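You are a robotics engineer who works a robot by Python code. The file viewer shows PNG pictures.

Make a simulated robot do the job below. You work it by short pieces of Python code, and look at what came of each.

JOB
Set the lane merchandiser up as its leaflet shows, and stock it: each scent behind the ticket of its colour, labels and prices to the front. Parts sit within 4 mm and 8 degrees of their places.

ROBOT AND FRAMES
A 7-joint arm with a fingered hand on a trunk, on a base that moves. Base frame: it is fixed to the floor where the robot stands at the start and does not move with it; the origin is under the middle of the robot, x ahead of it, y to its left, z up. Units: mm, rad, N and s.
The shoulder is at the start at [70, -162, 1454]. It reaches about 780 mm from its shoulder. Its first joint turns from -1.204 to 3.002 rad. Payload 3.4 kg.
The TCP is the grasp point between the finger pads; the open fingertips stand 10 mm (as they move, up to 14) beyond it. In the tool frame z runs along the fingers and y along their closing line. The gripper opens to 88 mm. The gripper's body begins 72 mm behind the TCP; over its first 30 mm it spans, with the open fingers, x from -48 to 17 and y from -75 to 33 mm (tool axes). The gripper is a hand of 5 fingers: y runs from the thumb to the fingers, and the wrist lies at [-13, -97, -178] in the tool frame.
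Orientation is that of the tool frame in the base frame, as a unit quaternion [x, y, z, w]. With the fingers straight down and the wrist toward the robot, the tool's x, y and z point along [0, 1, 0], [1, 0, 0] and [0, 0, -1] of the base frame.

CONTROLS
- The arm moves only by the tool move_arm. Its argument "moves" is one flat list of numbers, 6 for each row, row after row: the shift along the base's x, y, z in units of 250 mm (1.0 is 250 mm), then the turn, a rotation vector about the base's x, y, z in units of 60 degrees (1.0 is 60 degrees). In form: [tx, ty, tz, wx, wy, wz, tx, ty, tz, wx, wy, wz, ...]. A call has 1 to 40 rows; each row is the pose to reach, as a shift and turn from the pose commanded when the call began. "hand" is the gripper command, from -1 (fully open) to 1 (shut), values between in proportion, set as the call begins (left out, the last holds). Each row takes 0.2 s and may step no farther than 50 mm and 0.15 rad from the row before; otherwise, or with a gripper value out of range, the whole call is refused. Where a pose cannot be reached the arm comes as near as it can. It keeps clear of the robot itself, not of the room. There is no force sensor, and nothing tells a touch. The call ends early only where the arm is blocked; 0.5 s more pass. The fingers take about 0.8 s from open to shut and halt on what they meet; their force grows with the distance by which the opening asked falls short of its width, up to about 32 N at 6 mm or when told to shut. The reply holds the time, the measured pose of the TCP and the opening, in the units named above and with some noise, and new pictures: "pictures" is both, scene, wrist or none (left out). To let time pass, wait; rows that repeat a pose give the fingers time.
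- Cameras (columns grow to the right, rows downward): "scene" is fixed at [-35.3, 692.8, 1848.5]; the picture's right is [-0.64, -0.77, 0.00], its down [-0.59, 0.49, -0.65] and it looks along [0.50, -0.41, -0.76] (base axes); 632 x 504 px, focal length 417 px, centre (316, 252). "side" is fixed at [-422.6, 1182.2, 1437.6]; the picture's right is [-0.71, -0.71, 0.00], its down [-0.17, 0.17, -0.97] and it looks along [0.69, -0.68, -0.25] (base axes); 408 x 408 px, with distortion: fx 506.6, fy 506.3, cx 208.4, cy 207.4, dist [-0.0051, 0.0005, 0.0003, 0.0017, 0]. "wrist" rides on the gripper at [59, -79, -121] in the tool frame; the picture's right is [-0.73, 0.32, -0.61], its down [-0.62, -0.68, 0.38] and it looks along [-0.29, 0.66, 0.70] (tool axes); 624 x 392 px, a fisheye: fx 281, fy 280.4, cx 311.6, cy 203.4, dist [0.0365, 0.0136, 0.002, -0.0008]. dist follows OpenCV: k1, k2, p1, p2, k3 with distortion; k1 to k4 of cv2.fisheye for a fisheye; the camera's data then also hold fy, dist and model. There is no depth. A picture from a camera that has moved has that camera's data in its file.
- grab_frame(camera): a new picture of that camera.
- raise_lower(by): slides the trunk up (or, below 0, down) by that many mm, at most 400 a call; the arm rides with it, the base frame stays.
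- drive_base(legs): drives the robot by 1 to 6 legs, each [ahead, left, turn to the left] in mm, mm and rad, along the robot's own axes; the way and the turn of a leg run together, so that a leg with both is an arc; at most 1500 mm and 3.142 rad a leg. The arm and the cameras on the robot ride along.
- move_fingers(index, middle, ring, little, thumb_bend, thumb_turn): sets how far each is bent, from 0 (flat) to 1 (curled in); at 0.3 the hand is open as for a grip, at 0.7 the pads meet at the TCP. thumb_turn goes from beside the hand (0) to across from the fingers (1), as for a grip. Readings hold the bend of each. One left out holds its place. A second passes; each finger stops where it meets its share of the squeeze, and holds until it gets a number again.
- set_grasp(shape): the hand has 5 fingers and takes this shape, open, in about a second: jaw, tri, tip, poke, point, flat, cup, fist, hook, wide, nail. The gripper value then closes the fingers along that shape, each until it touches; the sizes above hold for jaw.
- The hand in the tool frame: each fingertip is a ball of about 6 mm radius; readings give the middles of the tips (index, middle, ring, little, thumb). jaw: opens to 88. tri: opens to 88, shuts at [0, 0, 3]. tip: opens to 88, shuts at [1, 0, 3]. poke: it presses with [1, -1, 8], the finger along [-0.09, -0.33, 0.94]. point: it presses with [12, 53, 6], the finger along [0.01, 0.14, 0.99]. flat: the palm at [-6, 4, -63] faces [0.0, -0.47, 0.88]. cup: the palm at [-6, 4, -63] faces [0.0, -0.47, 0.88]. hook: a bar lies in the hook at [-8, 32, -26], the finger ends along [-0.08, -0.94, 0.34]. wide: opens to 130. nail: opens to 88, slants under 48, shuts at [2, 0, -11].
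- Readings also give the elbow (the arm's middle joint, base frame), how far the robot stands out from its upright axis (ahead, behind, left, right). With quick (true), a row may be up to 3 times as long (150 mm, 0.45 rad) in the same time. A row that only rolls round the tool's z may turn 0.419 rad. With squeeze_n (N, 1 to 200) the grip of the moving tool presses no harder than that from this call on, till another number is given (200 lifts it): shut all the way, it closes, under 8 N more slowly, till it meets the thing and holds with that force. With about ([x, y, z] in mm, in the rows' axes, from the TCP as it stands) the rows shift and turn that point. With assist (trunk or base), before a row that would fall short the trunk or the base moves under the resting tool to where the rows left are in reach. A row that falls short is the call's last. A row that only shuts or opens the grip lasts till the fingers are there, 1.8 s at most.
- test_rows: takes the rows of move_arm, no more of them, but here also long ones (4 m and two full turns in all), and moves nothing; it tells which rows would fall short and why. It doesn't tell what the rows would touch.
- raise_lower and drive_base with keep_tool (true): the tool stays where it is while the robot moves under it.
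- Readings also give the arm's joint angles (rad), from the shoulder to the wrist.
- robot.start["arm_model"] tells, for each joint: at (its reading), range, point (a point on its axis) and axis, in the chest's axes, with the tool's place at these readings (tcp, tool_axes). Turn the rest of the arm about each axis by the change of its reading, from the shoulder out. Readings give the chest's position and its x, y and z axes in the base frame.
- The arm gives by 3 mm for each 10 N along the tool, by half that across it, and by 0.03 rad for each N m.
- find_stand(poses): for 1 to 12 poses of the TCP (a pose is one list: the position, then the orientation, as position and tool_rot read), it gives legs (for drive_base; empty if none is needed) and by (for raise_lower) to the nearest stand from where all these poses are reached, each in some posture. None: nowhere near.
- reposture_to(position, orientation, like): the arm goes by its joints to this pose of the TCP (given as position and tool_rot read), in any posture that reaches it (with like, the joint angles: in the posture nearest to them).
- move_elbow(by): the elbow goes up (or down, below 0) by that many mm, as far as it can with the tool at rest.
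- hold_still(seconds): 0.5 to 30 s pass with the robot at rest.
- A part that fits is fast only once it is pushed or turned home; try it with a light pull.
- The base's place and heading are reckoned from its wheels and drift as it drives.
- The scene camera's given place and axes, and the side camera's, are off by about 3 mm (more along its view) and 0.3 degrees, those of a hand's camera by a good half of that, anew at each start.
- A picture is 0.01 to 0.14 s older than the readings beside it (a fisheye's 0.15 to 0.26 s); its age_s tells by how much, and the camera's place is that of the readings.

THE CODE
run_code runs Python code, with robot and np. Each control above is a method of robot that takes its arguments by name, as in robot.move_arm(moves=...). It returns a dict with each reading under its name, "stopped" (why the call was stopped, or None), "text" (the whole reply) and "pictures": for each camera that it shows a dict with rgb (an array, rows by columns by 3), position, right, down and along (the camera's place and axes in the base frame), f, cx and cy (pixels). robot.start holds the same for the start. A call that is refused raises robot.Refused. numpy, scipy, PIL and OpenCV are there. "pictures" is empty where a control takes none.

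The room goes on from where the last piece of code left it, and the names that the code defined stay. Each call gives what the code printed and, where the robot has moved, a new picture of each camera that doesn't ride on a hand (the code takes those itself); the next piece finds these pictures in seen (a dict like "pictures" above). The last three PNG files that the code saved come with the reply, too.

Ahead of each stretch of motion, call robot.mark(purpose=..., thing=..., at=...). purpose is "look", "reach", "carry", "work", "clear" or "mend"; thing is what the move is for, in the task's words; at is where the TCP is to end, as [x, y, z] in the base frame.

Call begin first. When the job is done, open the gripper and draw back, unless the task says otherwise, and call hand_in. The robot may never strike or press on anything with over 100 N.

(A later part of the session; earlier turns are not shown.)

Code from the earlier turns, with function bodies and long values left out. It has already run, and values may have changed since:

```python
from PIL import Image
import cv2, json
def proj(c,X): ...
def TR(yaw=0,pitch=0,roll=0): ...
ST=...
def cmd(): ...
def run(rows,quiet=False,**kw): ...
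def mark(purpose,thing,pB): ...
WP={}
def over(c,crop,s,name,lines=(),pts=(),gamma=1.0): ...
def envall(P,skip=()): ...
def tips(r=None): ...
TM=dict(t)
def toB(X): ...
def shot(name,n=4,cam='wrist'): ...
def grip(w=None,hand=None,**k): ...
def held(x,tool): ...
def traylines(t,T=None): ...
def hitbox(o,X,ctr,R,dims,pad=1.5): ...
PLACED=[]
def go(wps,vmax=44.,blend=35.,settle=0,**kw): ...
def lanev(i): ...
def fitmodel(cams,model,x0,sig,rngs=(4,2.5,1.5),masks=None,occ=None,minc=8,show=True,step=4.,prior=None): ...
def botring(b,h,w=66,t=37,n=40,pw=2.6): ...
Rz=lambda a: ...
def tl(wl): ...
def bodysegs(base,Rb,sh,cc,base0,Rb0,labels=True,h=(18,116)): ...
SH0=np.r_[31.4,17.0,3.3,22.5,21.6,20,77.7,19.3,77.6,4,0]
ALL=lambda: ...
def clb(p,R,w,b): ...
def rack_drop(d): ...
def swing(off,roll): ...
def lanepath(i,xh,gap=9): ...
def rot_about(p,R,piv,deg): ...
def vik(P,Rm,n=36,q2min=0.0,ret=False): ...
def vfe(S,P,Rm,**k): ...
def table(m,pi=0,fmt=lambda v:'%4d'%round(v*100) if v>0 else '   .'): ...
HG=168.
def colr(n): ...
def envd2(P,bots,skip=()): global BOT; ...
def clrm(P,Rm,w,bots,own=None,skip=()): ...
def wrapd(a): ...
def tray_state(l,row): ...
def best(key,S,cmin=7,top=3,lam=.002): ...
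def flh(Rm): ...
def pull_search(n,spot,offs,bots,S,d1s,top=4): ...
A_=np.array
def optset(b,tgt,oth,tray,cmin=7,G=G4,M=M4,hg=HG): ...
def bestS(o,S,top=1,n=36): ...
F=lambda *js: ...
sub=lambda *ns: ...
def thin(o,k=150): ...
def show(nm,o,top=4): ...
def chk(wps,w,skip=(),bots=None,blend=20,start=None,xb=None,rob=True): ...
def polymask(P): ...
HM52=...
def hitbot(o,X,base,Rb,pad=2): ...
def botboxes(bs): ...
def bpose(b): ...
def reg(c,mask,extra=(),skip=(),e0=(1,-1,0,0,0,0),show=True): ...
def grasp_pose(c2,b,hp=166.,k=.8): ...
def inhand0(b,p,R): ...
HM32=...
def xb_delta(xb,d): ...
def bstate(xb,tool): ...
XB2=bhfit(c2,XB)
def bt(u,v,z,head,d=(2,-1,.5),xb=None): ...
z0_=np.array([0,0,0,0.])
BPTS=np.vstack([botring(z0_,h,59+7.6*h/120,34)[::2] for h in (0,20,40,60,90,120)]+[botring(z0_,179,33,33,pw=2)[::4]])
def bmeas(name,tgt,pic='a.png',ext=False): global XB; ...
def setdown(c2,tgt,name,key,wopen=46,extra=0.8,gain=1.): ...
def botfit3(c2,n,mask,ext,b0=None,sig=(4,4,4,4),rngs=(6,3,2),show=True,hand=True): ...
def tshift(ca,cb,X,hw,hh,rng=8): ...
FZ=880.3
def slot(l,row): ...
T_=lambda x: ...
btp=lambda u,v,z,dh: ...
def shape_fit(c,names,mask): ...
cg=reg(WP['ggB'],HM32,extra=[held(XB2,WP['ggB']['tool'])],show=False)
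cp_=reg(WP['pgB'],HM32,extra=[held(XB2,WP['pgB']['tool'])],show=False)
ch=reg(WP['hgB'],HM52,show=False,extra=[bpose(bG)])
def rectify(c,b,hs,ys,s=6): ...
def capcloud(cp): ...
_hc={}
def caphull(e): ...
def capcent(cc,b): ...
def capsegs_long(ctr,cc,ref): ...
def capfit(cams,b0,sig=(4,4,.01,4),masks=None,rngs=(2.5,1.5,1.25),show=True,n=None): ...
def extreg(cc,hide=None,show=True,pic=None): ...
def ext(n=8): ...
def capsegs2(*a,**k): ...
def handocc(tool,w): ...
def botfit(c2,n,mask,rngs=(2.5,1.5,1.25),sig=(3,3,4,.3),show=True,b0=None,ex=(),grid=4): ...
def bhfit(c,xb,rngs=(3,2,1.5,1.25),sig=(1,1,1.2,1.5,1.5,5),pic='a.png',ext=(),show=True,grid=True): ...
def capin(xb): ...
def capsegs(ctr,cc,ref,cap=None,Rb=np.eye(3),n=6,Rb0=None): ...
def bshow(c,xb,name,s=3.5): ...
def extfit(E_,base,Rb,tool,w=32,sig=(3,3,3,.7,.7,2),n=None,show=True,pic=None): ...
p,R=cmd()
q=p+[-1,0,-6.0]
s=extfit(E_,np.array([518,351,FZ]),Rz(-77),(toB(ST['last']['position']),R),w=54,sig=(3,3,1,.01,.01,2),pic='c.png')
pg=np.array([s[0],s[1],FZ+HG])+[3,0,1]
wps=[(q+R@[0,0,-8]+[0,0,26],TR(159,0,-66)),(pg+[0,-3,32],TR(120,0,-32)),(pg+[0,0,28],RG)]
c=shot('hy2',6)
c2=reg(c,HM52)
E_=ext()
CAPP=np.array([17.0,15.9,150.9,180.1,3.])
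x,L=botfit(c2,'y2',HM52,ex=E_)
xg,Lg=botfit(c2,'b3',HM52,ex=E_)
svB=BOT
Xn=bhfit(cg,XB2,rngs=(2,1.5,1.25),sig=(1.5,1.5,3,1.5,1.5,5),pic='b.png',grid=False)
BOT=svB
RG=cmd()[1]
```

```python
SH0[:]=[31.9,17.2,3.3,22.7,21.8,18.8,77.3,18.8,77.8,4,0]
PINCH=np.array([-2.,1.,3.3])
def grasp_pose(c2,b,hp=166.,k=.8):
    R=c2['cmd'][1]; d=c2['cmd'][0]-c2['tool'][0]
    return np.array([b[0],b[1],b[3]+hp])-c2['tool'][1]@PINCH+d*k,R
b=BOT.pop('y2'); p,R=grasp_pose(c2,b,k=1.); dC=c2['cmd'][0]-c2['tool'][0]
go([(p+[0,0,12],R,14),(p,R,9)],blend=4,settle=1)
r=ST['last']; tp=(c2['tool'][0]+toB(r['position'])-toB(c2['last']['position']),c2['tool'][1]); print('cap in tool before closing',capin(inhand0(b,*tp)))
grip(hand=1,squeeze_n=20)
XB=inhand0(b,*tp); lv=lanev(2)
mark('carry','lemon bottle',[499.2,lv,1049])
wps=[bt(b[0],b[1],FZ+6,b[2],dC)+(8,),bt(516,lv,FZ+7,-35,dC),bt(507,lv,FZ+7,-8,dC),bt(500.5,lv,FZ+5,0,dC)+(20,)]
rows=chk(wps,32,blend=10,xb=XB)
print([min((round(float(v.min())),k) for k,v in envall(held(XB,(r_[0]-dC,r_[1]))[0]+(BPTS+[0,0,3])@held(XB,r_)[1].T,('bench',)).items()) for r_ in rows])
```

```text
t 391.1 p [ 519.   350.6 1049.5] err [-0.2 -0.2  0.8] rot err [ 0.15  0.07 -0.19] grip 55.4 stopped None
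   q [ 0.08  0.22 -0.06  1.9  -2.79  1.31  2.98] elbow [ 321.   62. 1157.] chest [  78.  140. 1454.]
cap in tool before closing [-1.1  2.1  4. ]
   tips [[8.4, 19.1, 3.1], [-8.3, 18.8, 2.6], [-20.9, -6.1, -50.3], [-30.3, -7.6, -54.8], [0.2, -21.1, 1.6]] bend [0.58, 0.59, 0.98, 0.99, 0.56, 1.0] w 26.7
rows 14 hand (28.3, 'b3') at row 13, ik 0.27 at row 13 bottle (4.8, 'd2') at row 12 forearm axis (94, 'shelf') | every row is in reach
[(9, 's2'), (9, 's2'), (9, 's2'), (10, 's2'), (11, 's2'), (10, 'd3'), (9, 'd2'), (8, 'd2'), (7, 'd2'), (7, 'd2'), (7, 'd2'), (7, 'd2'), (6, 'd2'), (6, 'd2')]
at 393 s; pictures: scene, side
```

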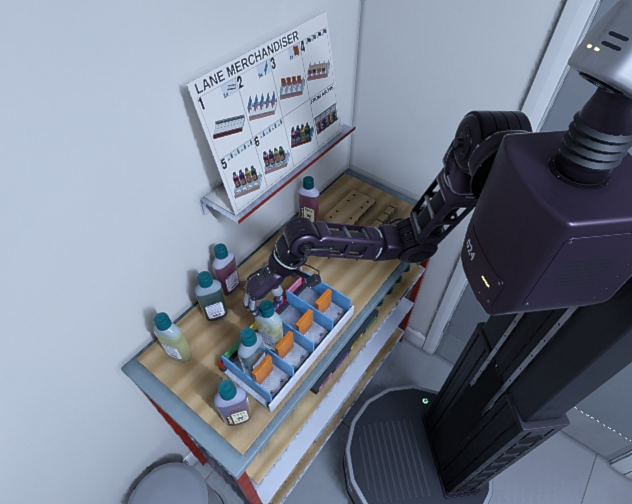

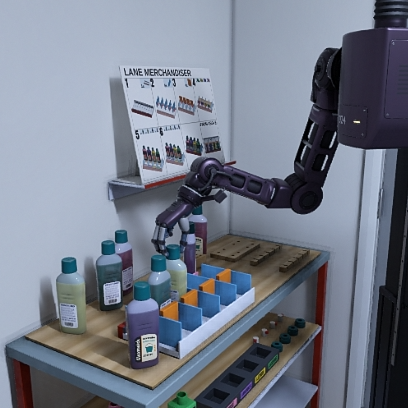

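```python
cref=shot('gy2',6); crefL=reg(cref,HM32,extra=[bpose(b)]); E0=ext()
print(crefL['tool'][0]-cref['cmd'][0])
print('ext',extfit(E0,*bpose(b),crefL['tool']))
XB=bhfit(crefL,inhand0(b,*crefL['tool']),grid=False,rngs=(2.5,1.5,1.25),sig=(1.5,1.5,.5,.5,.5,2),pic='b.png'); print(bstate(XB,crefL['tool']),capin(XB))
dC=cref['cmd'][0]-crefL['tool'][0]; R0_=cref['cmd'][1]
def dof(R): return dC+2*(R0_[:,0]-R[:,0])
def btd(u,v,z,h):
    p,R=bt(u,v,z,h,(0,0,0)); R=R@crefL['tool'][1].T@R0_; return p+dof(R),R
wps=[btd(b[0],b[1],FZ+6,b[2])+(8,),btd(516,lv,FZ+7,-35),btd(507,lv,FZ+7,-8),btd(500.5,lv,FZ+5,0)+(20,)]
go(wps,blend=10,settle=2); tips()
c=shot('py2',6); c2=reg(c,HM32,extra=[held(XB,c['tool'])]); E_=ext()
print(c2['tool'][0]-c['cmd'][0],'as gripped',bstate(XB,c2['tool']))
X1_=bhfit(c2,XB,grid=False,rngs=(2.5,1.5,1.25),sig=(.6,.6,.6,1,1,2)); print('wrist',bstate(X1_,c2['tool']))
print('ext',extfit(E_,*held(XB,c2['tool']),c2['tool'],pic='c.png'))
```

```text
fit n [70] med|r| [0.14] sd [0.93 0.84 0.38 0.16 0.18 0.07]
   tray seen off by [ 1.77 -0.62 -1.03 -0.01 -0.02 -0.01]
[-2.22 -0.32  1.37]
   fit n [23, 19] med|r| [0.21, 0.1] sd [0.46 0.6  0.47 0.39 0.4  1.23]
ext [517.66 351.44 879.91 -79.07   0.54  -0.44]
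   fit n [40] med|r| [0.2] sd [0.16 0.29 0.46 0.26 0.11 0.4 ]
   change in hand [ 0.94  1.11  0.45 -1.23  0.3   3.02]
[515.78 351.14 880.79 -76.36   1.27  -0.03] [-2.   1.6  3.2]
t 396.8 p [ 502.1  351.8 1053. ] err [-0.1  0.6 -0.2] rot err [ 0.19  0.08 -0.05] grip 24.0 stopped None
   q [ 0.62  0.72 -0.82  1.47 -1.62  1.24  1.88] elbow [ 482.   52. 1263.] chest [  79.  140. 1453.]
   tips [[7.2, 19.2, 3.6], [-7.9, 17.5, 3.4], [-21.1, -4.5, -54.8], [-31.2, -4.9, -59.0], [0.2, -21.1, 1.6]] bend [0.59, 0.59, 1.0, 1.0, 0.57, 1.0] w 24.0
   fit n [140] med|r| [0.15] sd [0.91 0.52 0.27 0.1  0.18 0.03]
   tray seen off by [-0.11  1.84 -0.93 -0.12 -0.16 -0.13]
[-0.73 -1.27  0.63] as gripped [501.67 353.53 884.61   0.17  -0.04  -0.31]
   fit n [43] med|r| [0.27] sd [0.14 0.32 0.49 0.27 0.1  0.38]
   change in hand [-0.23 -0.07  0.16  0.01 -0.37 -0.55]
wrist [502.5  353.48 884.77  -0.38  -0.41  -0.32]
   fit n [9, 23] med|r| [0.08, 0.08] sd [1.02 1.35 0.76 0.56 0.45 1.41]
ext [501.79 354.72 885.01  -0.6   -0.3   -0.38]
at 397 s; pictures: scene, side, b.png, a.png, c.png
```

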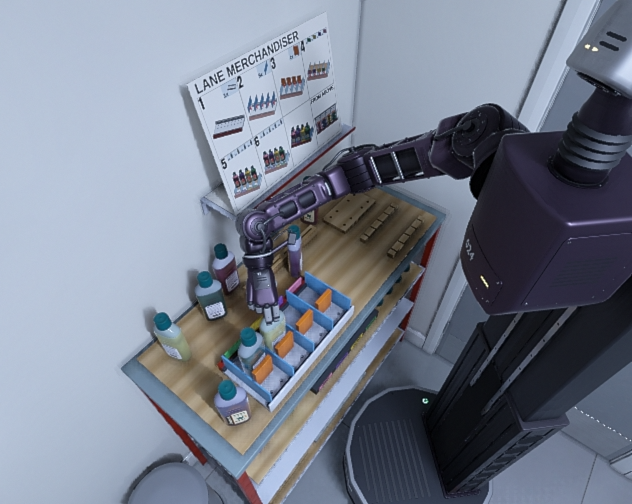

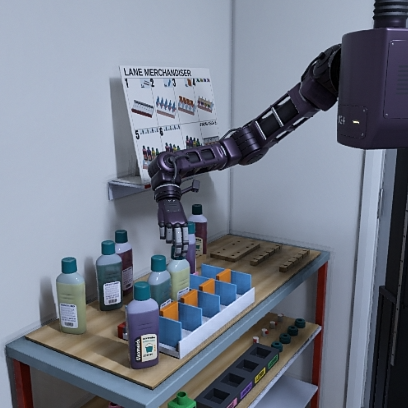

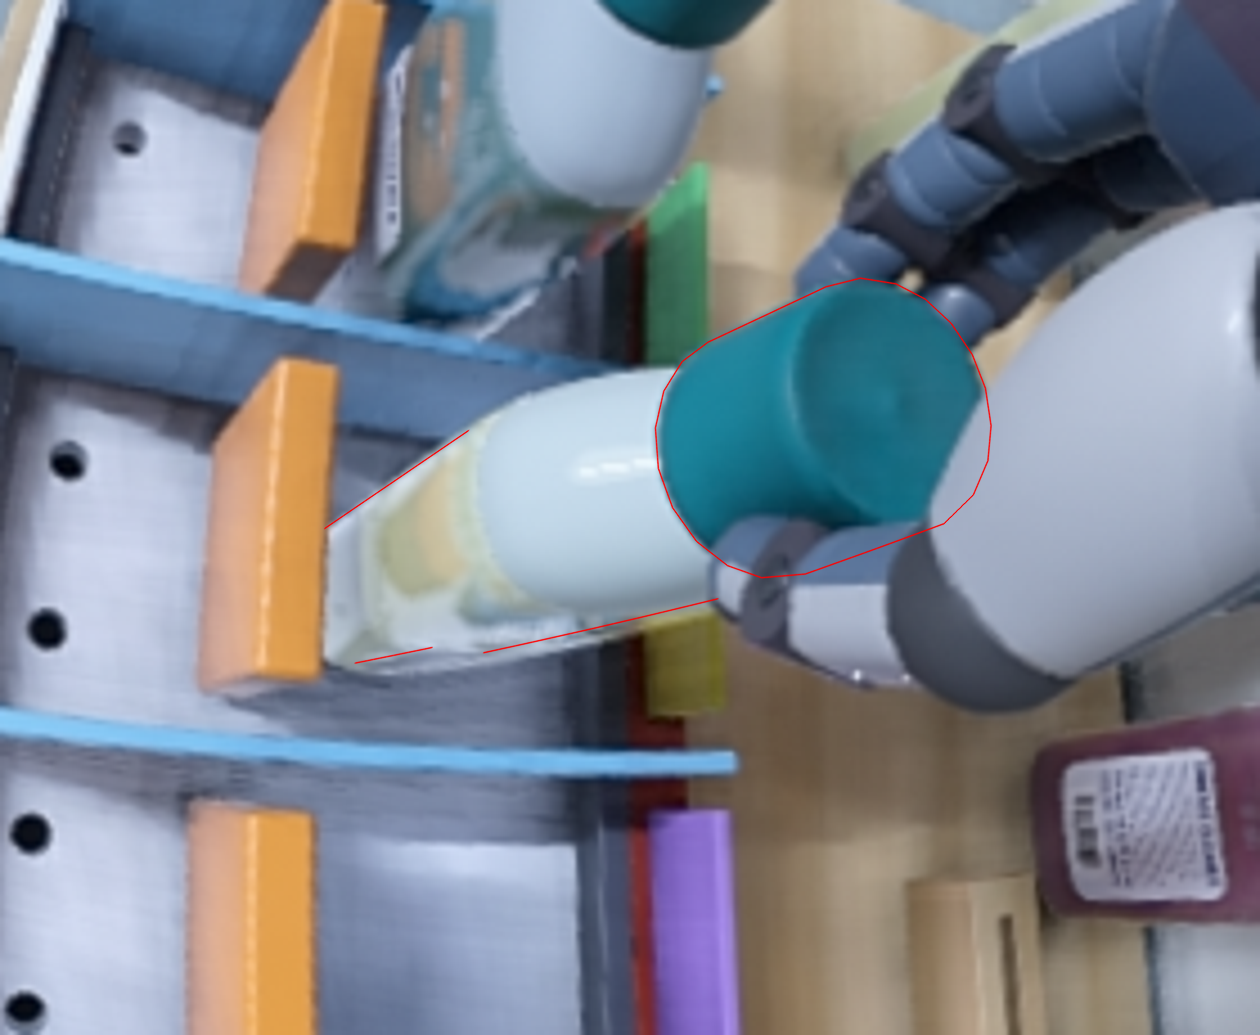

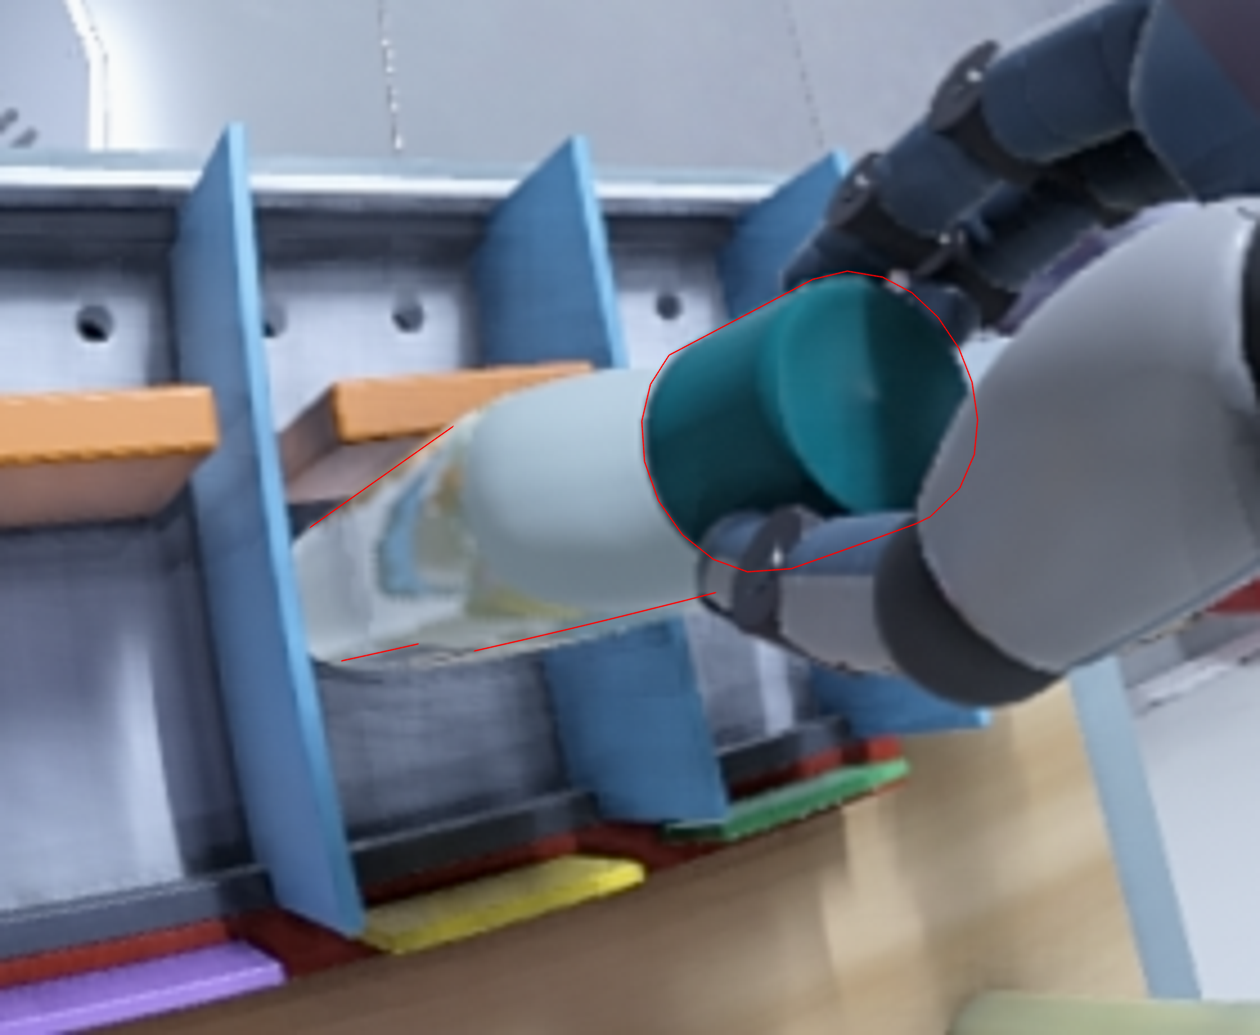

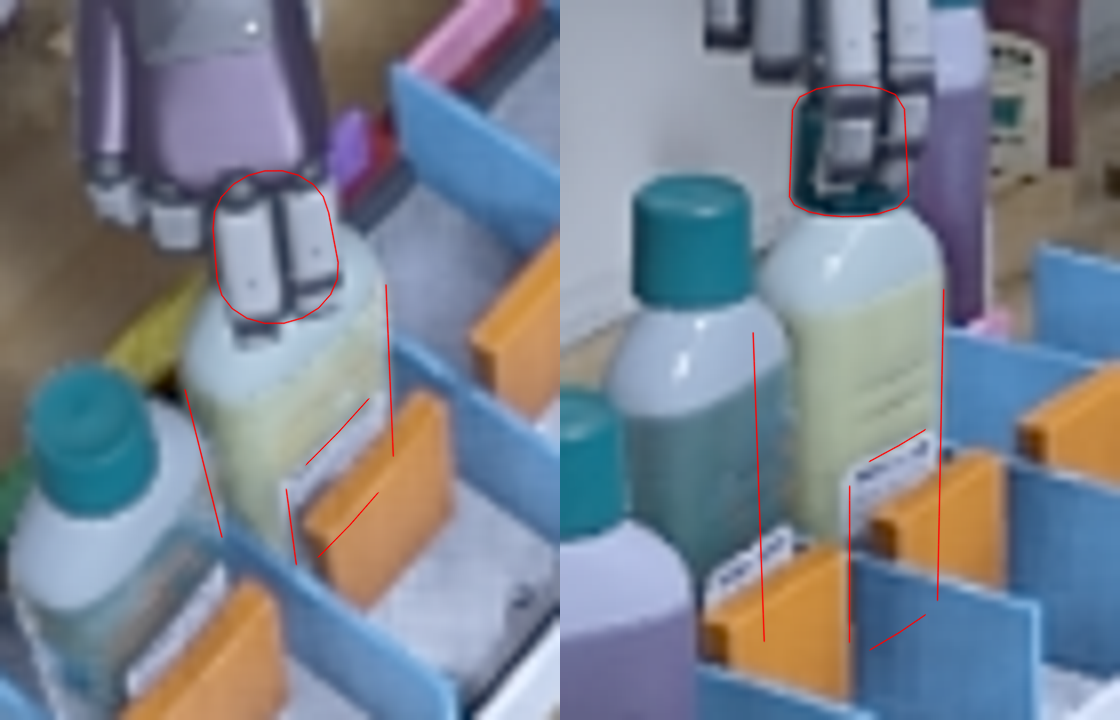

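```python
def place_rel(c2,dxy,dyaw,dz,name,wopen=48):
    """shift the hand by dxy as the readings see it, turn by dyaw about the cap, then go down by dz"""
    p,R=cmd(); R2=Rz(dyaw)@R; goal=toB(ST['last']['position'])[:2]+np.array(dxy); q=p+[dxy[0],dxy[1],0]
    h=max(dz-2.5,0)
    r=run([(q-[0,0,h*.5],R2),(q-[0,0,h],R2)],quiet=True); e=goal-toB(r['position'])[:2]; print('   left over',e.round(1))
    if np.abs(e).max()>.9: q[:2]+=e
    run([(q-[0,0,h+1.2],R2),(q-[0,0,dz+1.2],R2)])
    mark('clear',name,q+[0,0,30]); grip(wopen)
def standing(key,b0,name,pic=True):
    c=shot(name,6); BOT[key]=np.array(b0,float); c2=reg(c,HM52|HM32,show=False); E_=ext(10)
    x,L=botfit(c2,key,HM52|HM32,ex=E_,show=False); xw,_=botfit(c2,key,HM52|HM32,show=False,b0=x,grid=0)
    s=extfit(E_,*bpose(x),c2['tool'],w=48,sig=(3,3,.3,.01,.01,3),n=key,show=False,pic='c.png' if pic else None)
    print('   joint',x,'wrist',xw,'ext',s[:4],'tool-cmd',c2['tool'][0]-c['cmd'][0]); BOT[key]=np.r_[x[:3],FZ]
    if pic:
        uv=proj(c2,bpose(x)[0]+[0,0,100]).round().astype(int); over(c2,(max(uv[0]-140,0),max(uv[1]-115,0),uv[0]+140,uv[1]+115),4,'a.png',lines=L,gamma=.8)
    return c2
place_rel(c2,(-3.0,-4.0),2.3,4.6,'lemon bottle')
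c2=standing('b2',slot(2,'b'),'qy2')
```

```text
left over [-0.2  0.3]
t 398.1 p [ 498.2  348.8 1049.7] err [-1.   1.5  2.3] rot err [-0.    0.24 -0.18] grip 24.0 stopped None
   q [ 0.65  0.74 -0.9   1.46 -1.56  1.22  1.84] elbow [ 490.   52. 1273.] chest [  79.  139. 1454.]
   tips [[7.7, 29.6, 2.8], [-7.1, 30.4, 3.1], [-20.9, -5.5, -46.1], [-30.5, -7.1, -53.9], [-0.6, -30.6, 3.2]] bend [0.48, 0.48, 0.96, 0.98, 0.48, 1.0] w 48.4
   joint [498.79 349.78  -5.05 880.59] wrist [498.81 349.79  -5.13 880.7 ] ext [497.89 349.01 880.56  -1.38] tool-cmd [-0.75 -2.26  0.62]
at 400 s; pictures: scene, side, c.png, a.png
```

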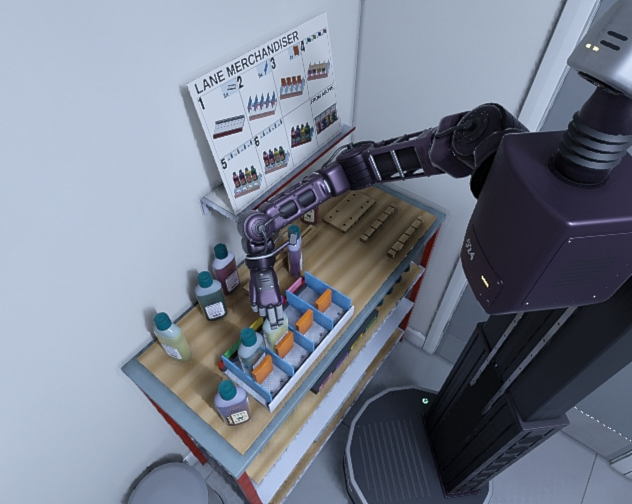

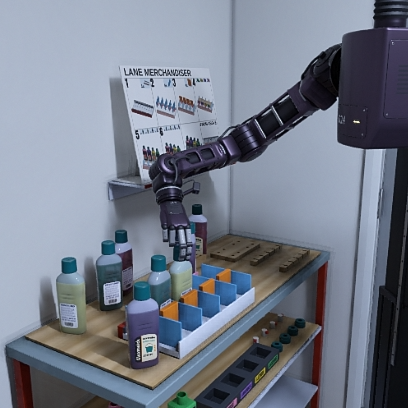

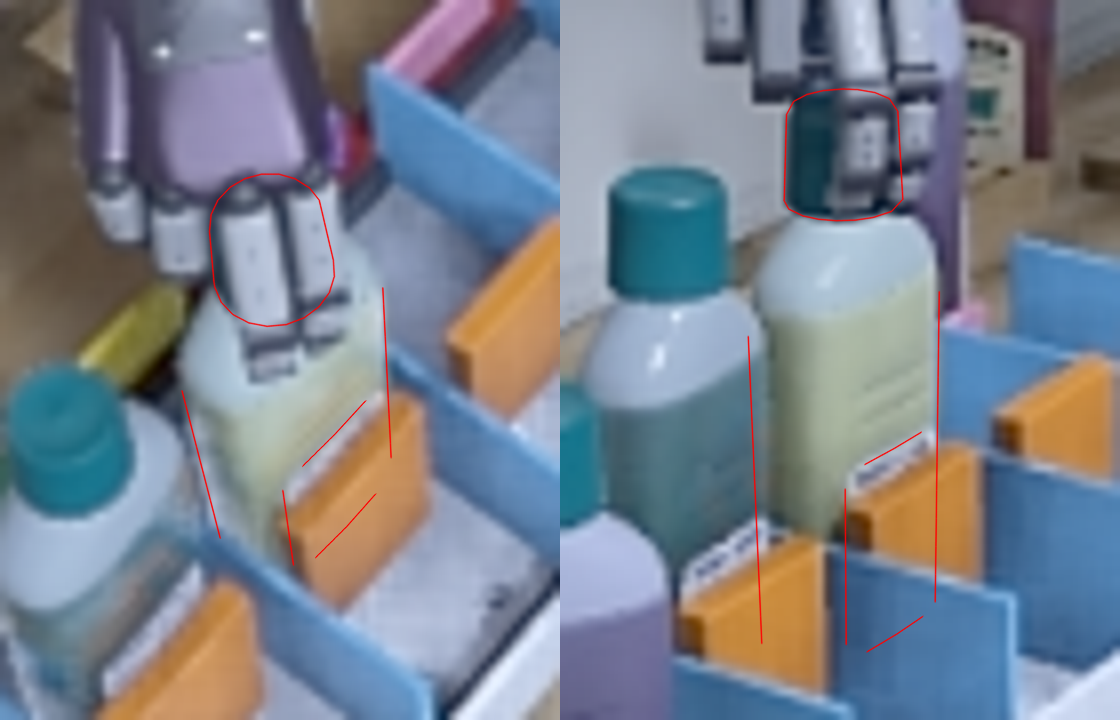

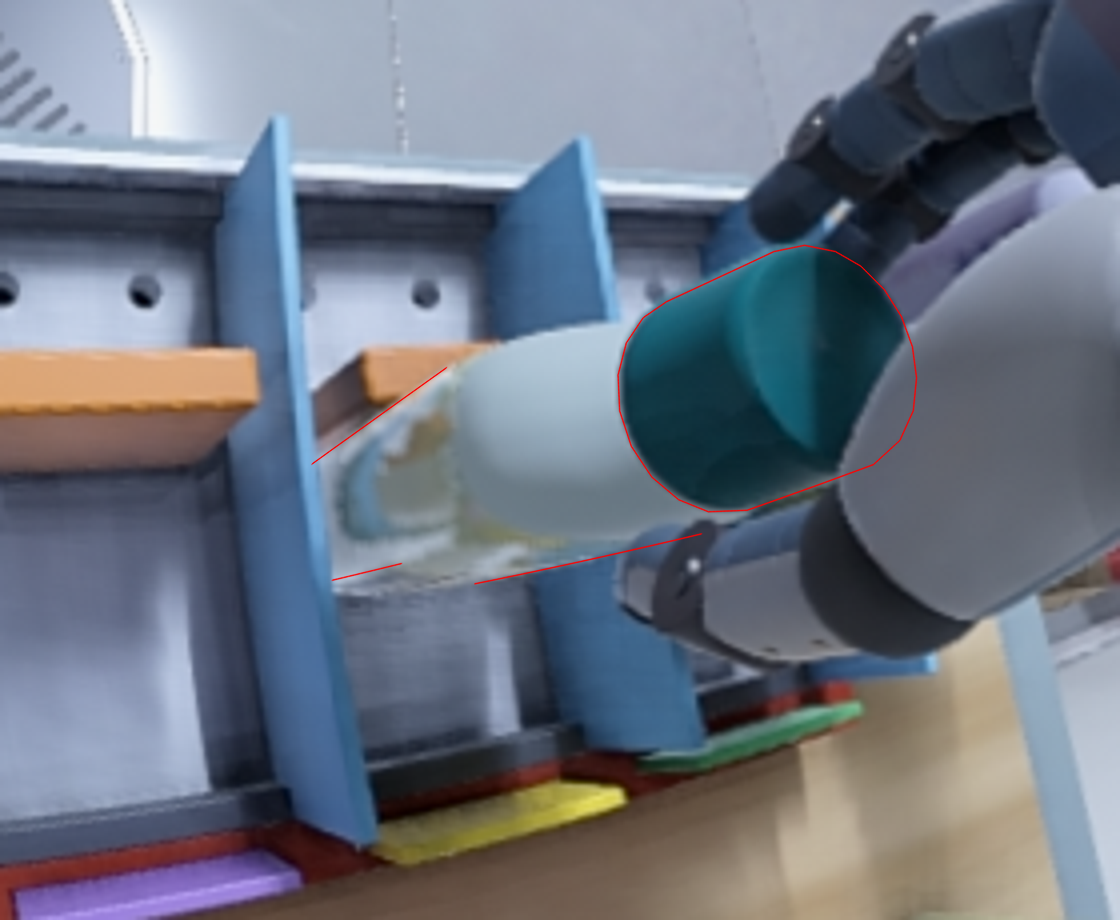

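```python
BOT['b2']=np.array([498.6,349.6,-2.5,FZ])
p,R=cmd(); b=BOT['b3']; pg,_=grasp_pose(c2,b,k=1.); RG=R
wps=[(p+[0,0,30],R,22),(pg+[0,-8,34],RG),(pg+[0,0,22],RG,16)]
rows=chk(wps,50,blend=10)
mark('mend','jasmine bottle',pg); go(wps,blend=10,settle=2)
c=shot('hb3',6); c2=reg(c,HM52|HM32); E_=ext(10)
x,L=botfit(c2,'b3',HM52|HM32,ex=E_); x2,L2_=botfit(c2,'b2',HM52|HM32,ex=E_); print(x,x2,c2['tool'][0]-c['cmd'][0])
print('ext',extfit(E_,*bpose(x2),c2['tool'],w=48,sig=(3,3,.3,.01,.01,4),n='b2',show=False,pic='c.png'))
over(c2,(0,100,400,392),3.5,'a.png',lines=L+L2_,gamma=.8)
```

```text
rows 6 hand (5.7, 'b2') at row 0, ik 0.25 at row 3 forearm axis (104, 'shelf') | every row is in reach
t 401.3 p [ 500.2  426.3 1071.2] err [-1.5 -1.6  0.2] rot err [ 0.04  0.13 -0.09] grip 48.4 stopped None
   q [ 0.88  0.57 -1.07  1.25 -1.52  1.2   1.87] elbow [ 497.  125. 1290.] chest [  78.  141. 1453.]
   fit n [108] med|r| [0.14] sd [0.99 0.76 0.29 0.14 0.18 0.04]
   tray seen off by [ 0.29  0.92 -1.86  0.09 -0.15 -0.13]
   fit n [38, 18, 25] med|r| [0.25, 0.22, 0.3] sd [0.09 0.14 0.56 0.17]
   fit n [33, 30, 29] med|r| [0.18, 0.24, 0.21] sd [0.08 0.07 0.42 0.18]
[501.19 427.87  -3.48 880.48] [498.27 349.38  -5.09 880.36] [-1.77 -3.27  1.52]
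ext [498.11 348.93 880.17  -1.48  -0.     0.  ]
at 401 s; pictures: scene, side, c.png, a.png
```

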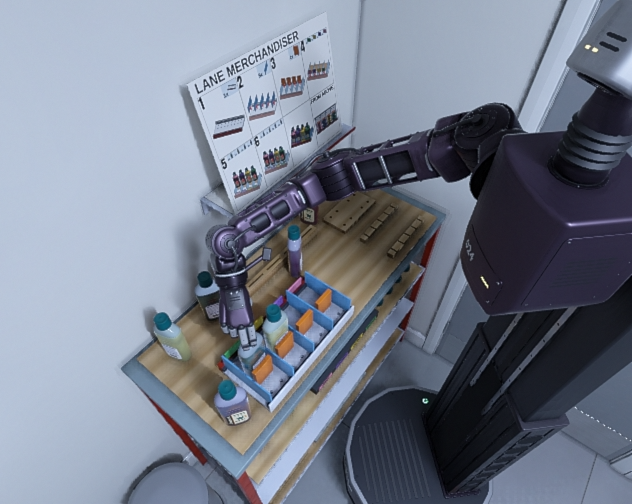

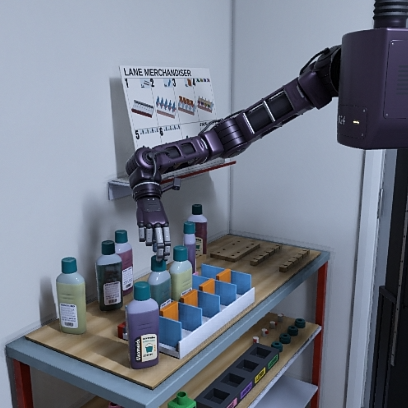

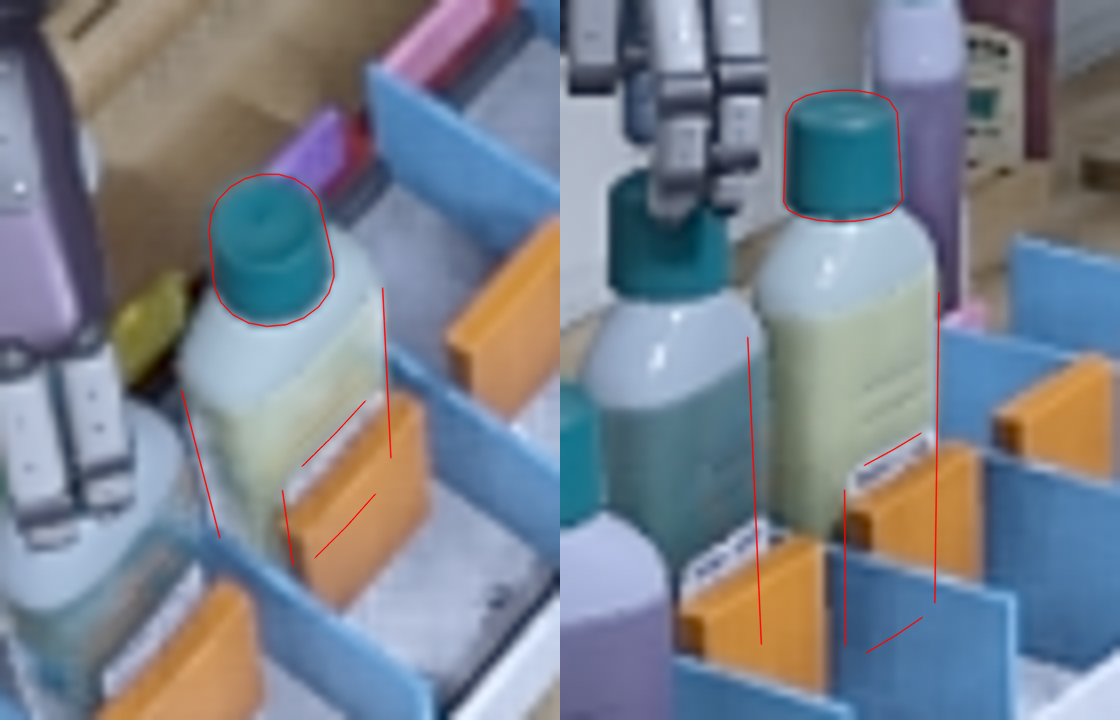

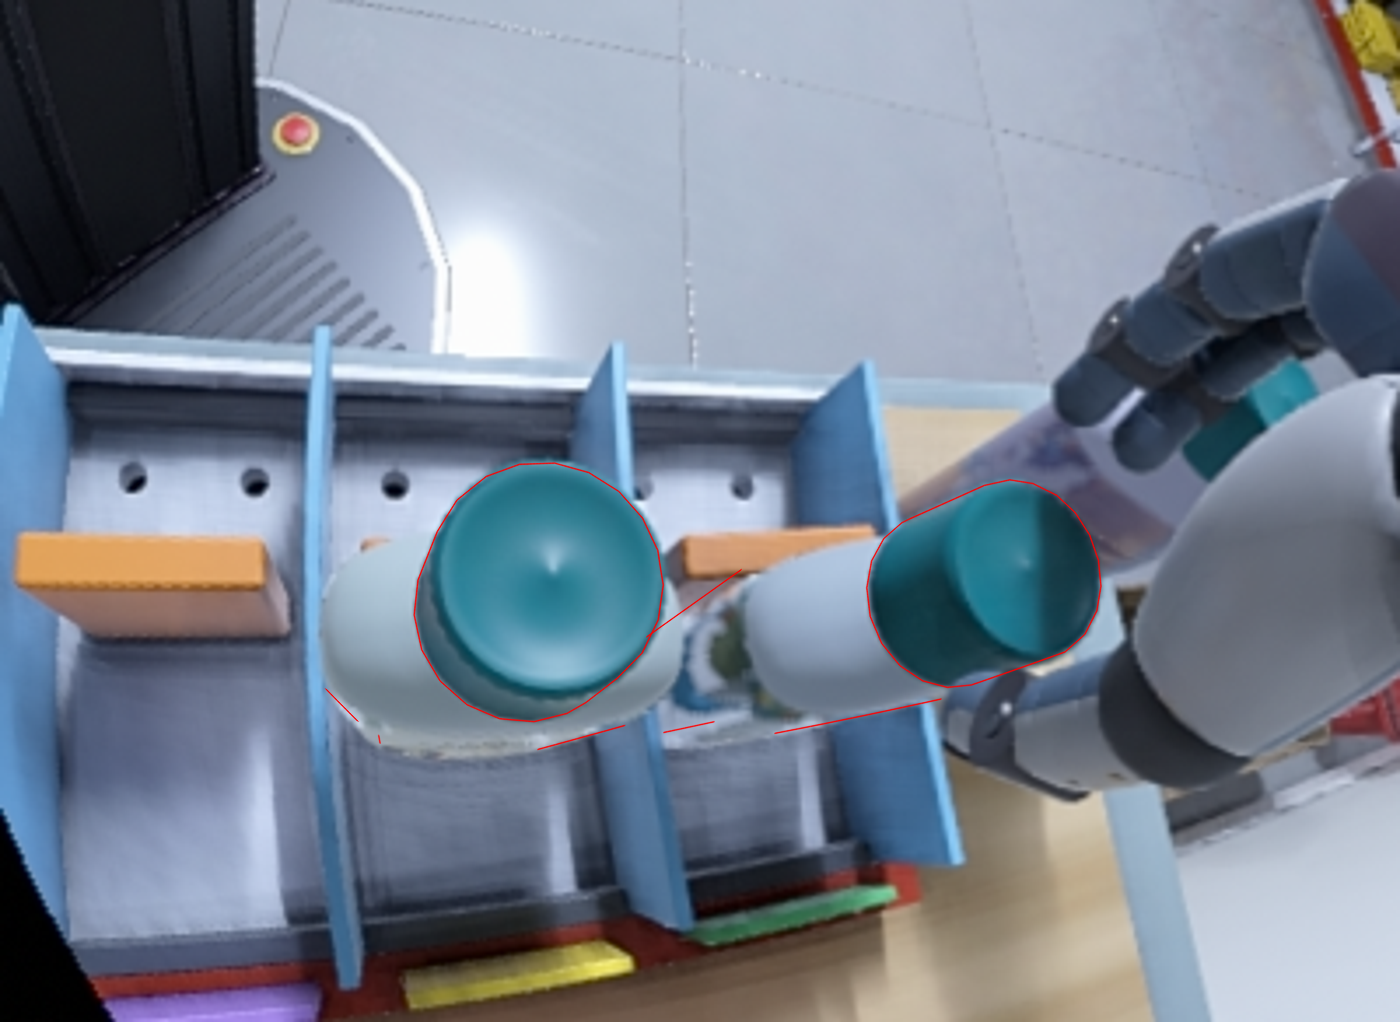

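```python
def topview(c,z,ur,vr,s=10,lines=()):
    U,V=np.meshgrid(np.arange(ur[0],ur[1],1/s),np.arange(vr[0],vr[1],1/s),indexing='ij')
    uv=proj(c,np.stack([U,V,np.full_like(U,z)],-1)).astype(np.float32)
    im=cv2.remap(c['rgb'].astype(np.float32),uv[...,0],uv[...,1],cv2.INTER_CUBIC); im=np.clip(255*(np.clip(im,0,255)/255)**.9,0,255).astype(np.uint8).copy()
    for u in range(int(np.ceil(ur[0]/10))*10,int(ur[1]),10): y=int((u-ur[0])*s); cv2.line(im,(0,y),(12,y),(255,0,0),1); cv2.putText(im,str(u),(14,y+4),0,.4,(255,0,0),1)
    for v in range(int(np.ceil(vr[0]/10))*10,int(vr[1]),10): x_=int((v-vr[0])*s); cv2.line(im,(x_,0),(x_,12),(255,0,0),1); cv2.putText(im,str(v),(x_-10,24),0,.4,(255,0,0),1)
    for L_ in lines:
        L_=np.array(L_); cv2.polylines(im,[(np.c_[(L_[:,1]-vr[0])*s,(L_[:,0]-ur[0])*s]*16).astype(np.int32)],False,(255,0,0),1,cv2.LINE_AA,4)
    return im
print(c2['position'])
b=np.array([498.3,349.4,-1.5,FZ])
Image.fromarray(topview(c2,FZ+127,(468,535),(305,395),s=14,lines=[botring(b,127,66.5,34.4,pw=3.3),botring(b,127,66.5,37,pw=2.6)])).save('a.png')
for nm,b_ in (('hgB',np.array([629.4,307.4,-9,864.5])),):
    pass
c0=WP['hyB']; i1,d1=rectify(WP['tP1'] if False else c0,np.array([628.9,121.5,33,868.]),(0,190),(-45,45),s=5); Image.fromarray(i1).save('b.png')
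```

```text
[ 524.67  326.2  1192.22]
at 401 s; pictures: a.png, b.png
```

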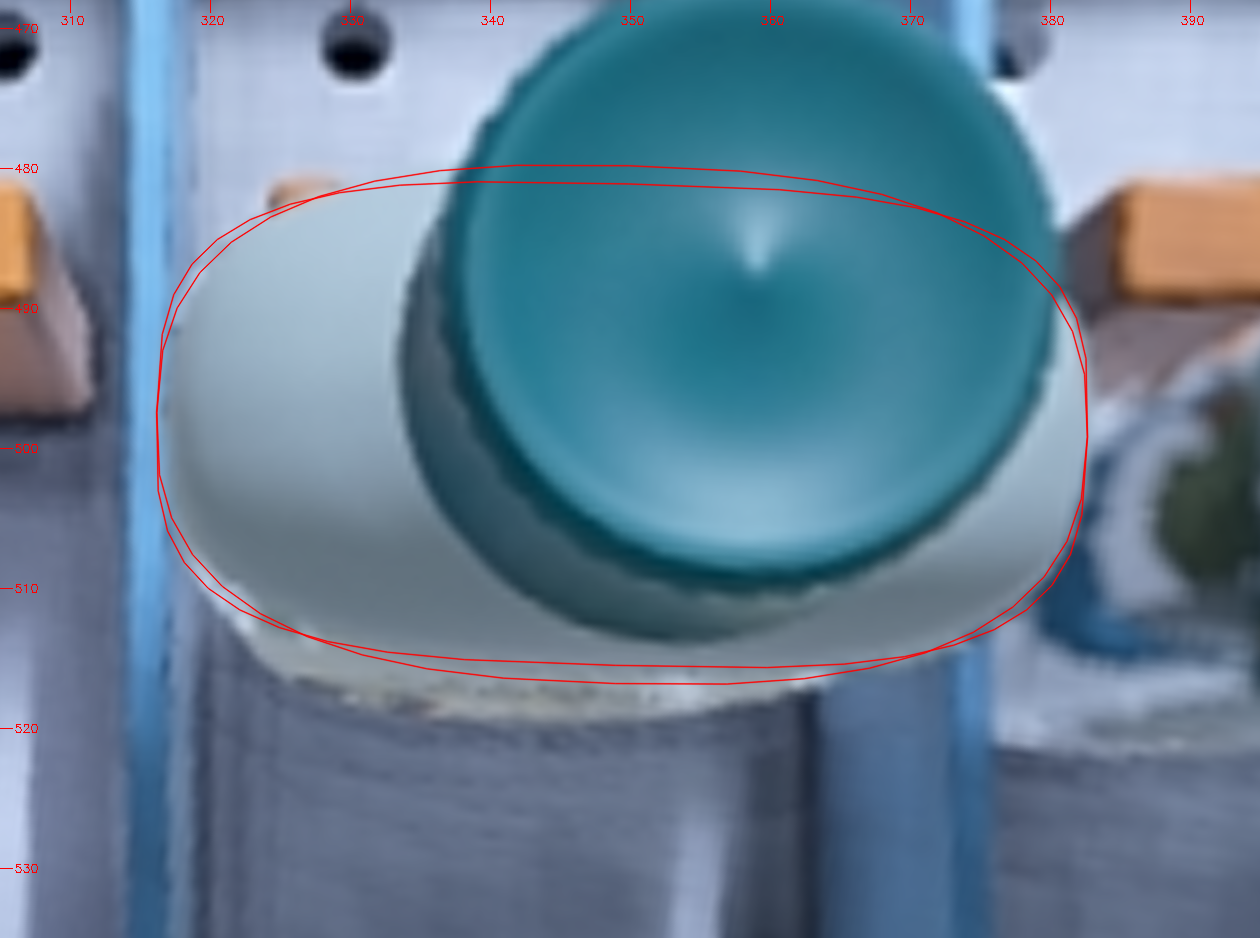

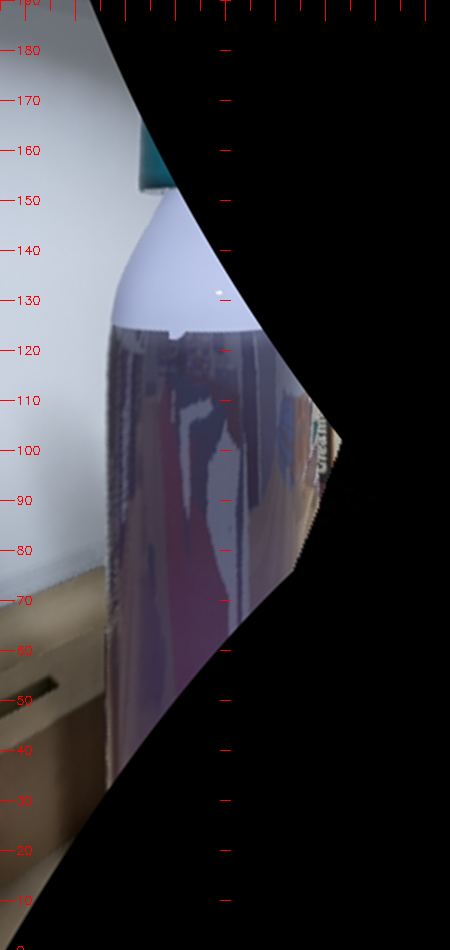

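```python
c_hy2=reg(WP['hy2'],HM52,show=False); c_hb3=c2; c_hyB=dict(WP['hyB']); c_hyB['position']=WP['hyB']['position']+[0,0,-3.4]
items=[(ch,[0]),(c_hyB,[1,2]),(c_hy2,[3,4]),(c_hb3,[4,5])]
B0=np.array([[629.4,307.4,-9,864.5],[719,179.5,171,864.5],[735,285.5,0,864.5],[518.2,351.5,-79.4,FZ],[501.3,427.8,1,FZ],[498.3,349.3,-1.8,FZ]])
idx=[0,1,2,3,4,5,6,7,8,9,10]
def mdl(x,cc,ref):
    sh=x[:11]; S=[]
    for k in cc['ids']:
        b=np.r_[x[11+3*k:14+3*k],B0[k,3]]; b0=np.r_[ref[11+3*k:14+3*k],B0[k,3]]
        S+=capsegs2(bpose(b)[0],cc,bpose(b0)[0])+bodysegs(*bpose(b),sh,cc,*bpose(b0))
    return S
cams=[dict(cc,ids=ids) for cc,ids in items]
def occ_(cc,X): return any(hitbox(cc['position'],X,*b_,pad=2) for b_ in PLACED) or (cc['ids']==[1,2] and X[2]<903 and X[1]<275)
x0=np.r_[[31.9,17.7,2.8,22.7,21.8,18.8,77.3,18.8,77.8,4,0],B0[:,:3].ravel()]
sg=np.r_[[1,1,.4,1,1,1.5,1.5,1.5,1.5,1.5,1],np.tile([.7,.7,2],6)]
x=fitmodel(cams,mdl,x0,sg,rngs=(2.5,1.75,1.25),masks=[HM52]*4,occ=occ_,step=3); print(x[:11],x[11:].reshape(-1,3))
ims=[over(cc,cr,3.2,'tmp.jpg',lines=[[s[0],s[1]] for s in mdl(x,cc,x)],gamma=.8) for cc,cr in zip(cams,((110,150,330,330),(60,100,280,280),(130,130,350,310),(80,180,300,360)))]
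Image.fromarray(np.vstack([np.hstack(ims[:2]),np.hstack(ims[2:])])).save('a.png')
```

```text
fit n [97, 305, 115, 79] med|r| [0.24, 0.14, 0.24, 0.21] sd [0.08 0.09 0.06 0.07 0.07 1.5  0.15 0.43 0.14 0.13 0.18 0.12 0.08 0.26 0.3  0.06 0.26 0.32 0.13 0.21 0.09 0.07 0.49 0.05 0.07 0.3  0.09 0.06 0.55]
[31.41 18.68  3.1  23.14 21.05 18.8  78.62 18.31 79.93  3.31 -0.18] [[630.79 307.51  -8.12]
 [720.34 179.01 173.17]
 [734.36 285.     1.66]
 [518.74 351.97 -77.45]
 [501.57 427.95   3.63]
 [498.02 349.41  -2.36]]
at 401 s; pictures: a.png
```

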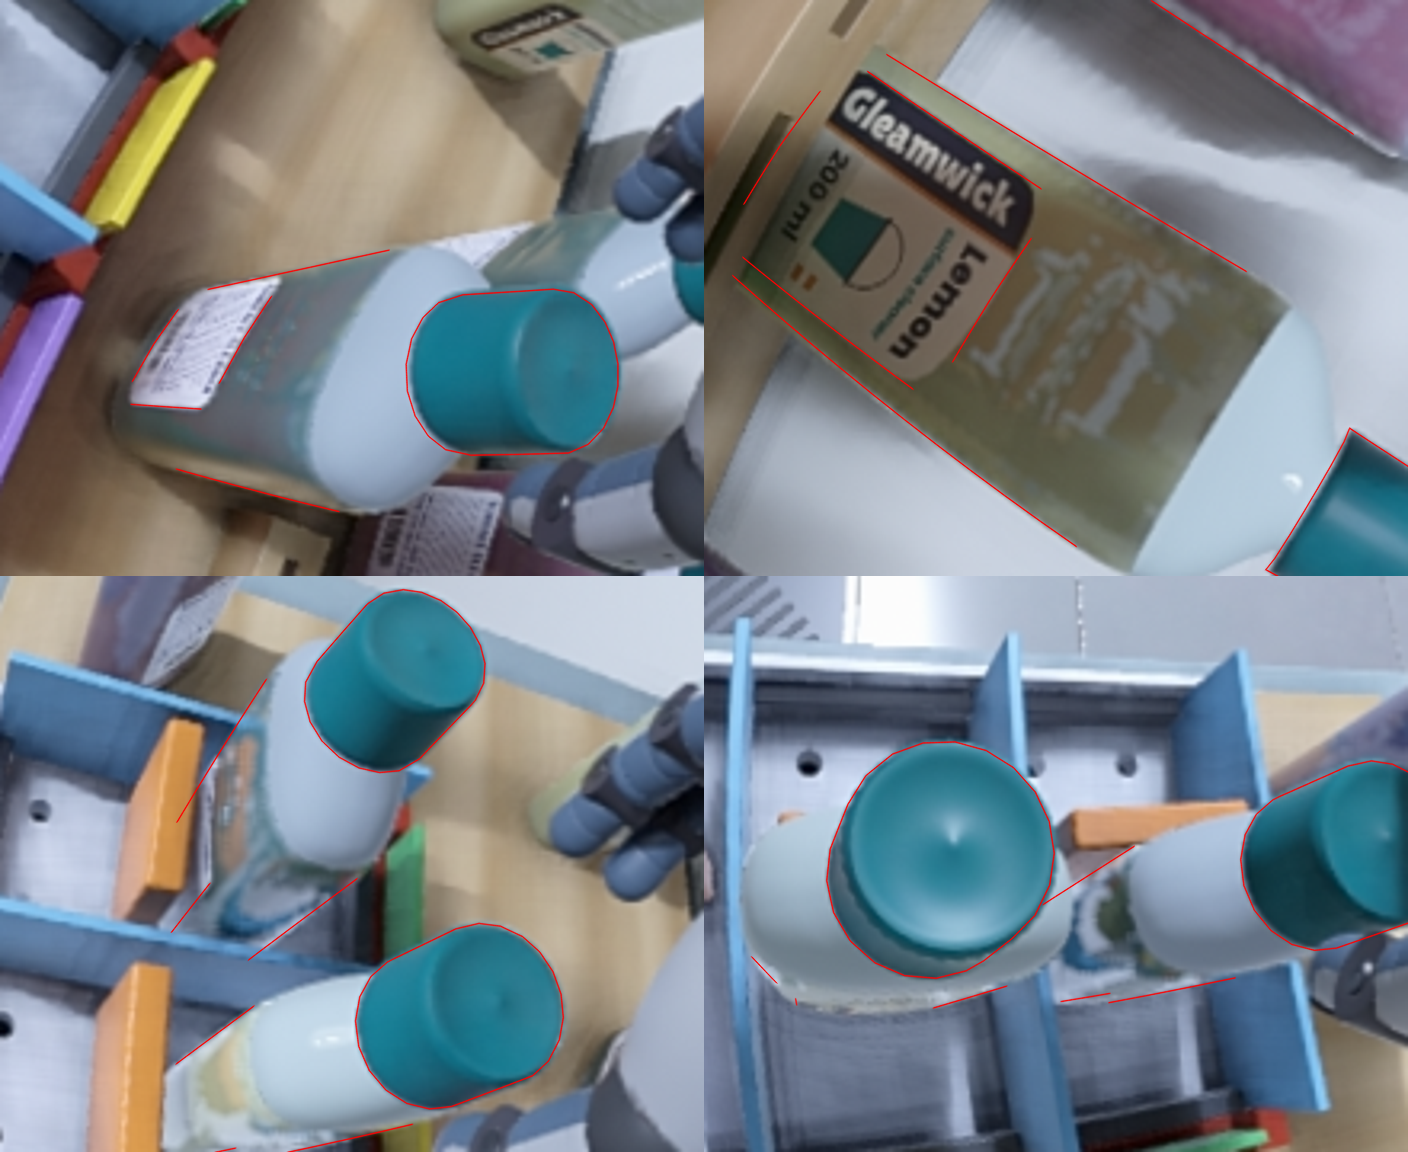

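```python
SH0[:]=[31.5,18.5,3.05,23.0,21.2,18.6,78.5,18.4,79.7,3.4,0]
BPTS=np.vstack([botring(z0_,h,59+7*h/120,37,pw=3)[::2] for h in (3,20,40,60,90,120)]+[botring(z0_,179,33,33,pw=2)[::4]])
UB={'b':498.3,'f':537.2}
BOT['b2']=np.array([498.1,349.3,-2,FZ]); b=np.array([501.4,427.9,2,FZ]); BOT.pop('b3')
p,R=grasp_pose(c2,b,k=1.)
go([(p+[0,0,10],R,14),(p,R,9)],blend=4,settle=1)
def toolnow(c2): return (c2['tool'][0]+toB(ST['last']['position'])-toB(c2['last']['position']),cmd()[1]@c2['cmd'][1].T@c2['tool'][1])
tp=toolnow(c2); ci=capin(inhand0(b,*tp)); print('cap in tool before closing',ci)
grip(hand=1,squeeze_n=20); t0=toB(ST['last']['position'])
q=p+[-3.0,1.5,0]; R2=Rz(-1.5)@R
r=run([(p+[0,0,2],R),(p+[-1,.5,4],R),(q+[0,0,4],R2),(q+[0,0,3],R2)]); print('moved',toB(r['position'])-t0)
e=t0[:2]+[-3,1.5]-toB(r['position'])[:2]; print(e)
if np.abs(e).max()>.8: q[:2]+=e
r=run([(q+[0,0,1],R2),(q-[0,0,1.2],R2)]); print('moved',toB(r['position'])-t0)
mark('clear','jasmine bottle',q+[0,0,30]); grip(48)
c2=standing('b3',slot(3,'b'),'qb3')
```

```text
t 402.2 p [ 503.4  427.4 1047.9] err [ 0.8 -1.6 -0.2] rot err [ 0.11  0.28 -0.34] grip 48.4 stopped None
   q [ 0.86  0.53 -1.07  1.16 -1.51  1.18  1.8 ] elbow [ 494.  135. 1282.] chest [  78.  140. 1453.]
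cap in tool before closing [-0.6  2.7  2.9]
   tips [[7.6, 19.8, 2.6], [-8.0, 18.3, 3.0], [-20.8, -6.5, -49.4], [-30.2, -6.8, -52.7], [0.0, -21.0, 1.9]] bend [0.57, 0.59, 0.97, 0.97, 0.57, 1.0] w 28.1
t 404.8 p [ 499.4  429.5 1050.7] err [-0.3 -0.9 -0.4] rot err [-0.03  0.36  0.34] grip 26.0 stopped None
   q [ 0.86  0.54 -1.07  1.19 -1.52  1.17  1.84] elbow [ 493.  133. 1281.] chest [  79.  141. 1453.]
moved [-4.22  1.86  2.8 ]
[ 1.22 -0.36]
t 406.1 p [ 501.   429.8 1049.1] err [ 0.2 -0.3  2.2] rot err [0.   0.25 0.34] grip 24.8 stopped None
   q [ 0.86  0.53 -1.07  1.17 -1.52  1.17  1.83] elbow [ 490.  134. 1280.] chest [  78.  140. 1453.]
moved [-2.53  2.14  1.2 ]
   tips [[7.8, 30.1, 3.0], [-8.0, 29.8, 2.9], [-21.0, -5.7, -46.9], [-30.7, -6.2, -52.5], [-0.4, -30.6, 2.1]] bend [0.48, 0.48, 0.96, 0.97, 0.49, 1.0] w 48.5
   joint [494.85 428.72  -1.24 880.24] wrist [494.73 428.87  -8.89 880.28] ext [493.92 433.76 880.33  -3.62] tool-cmd [-0.55 -2.5   0.5 ]
at 408 s; pictures: scene, side, c.png, a.png
```

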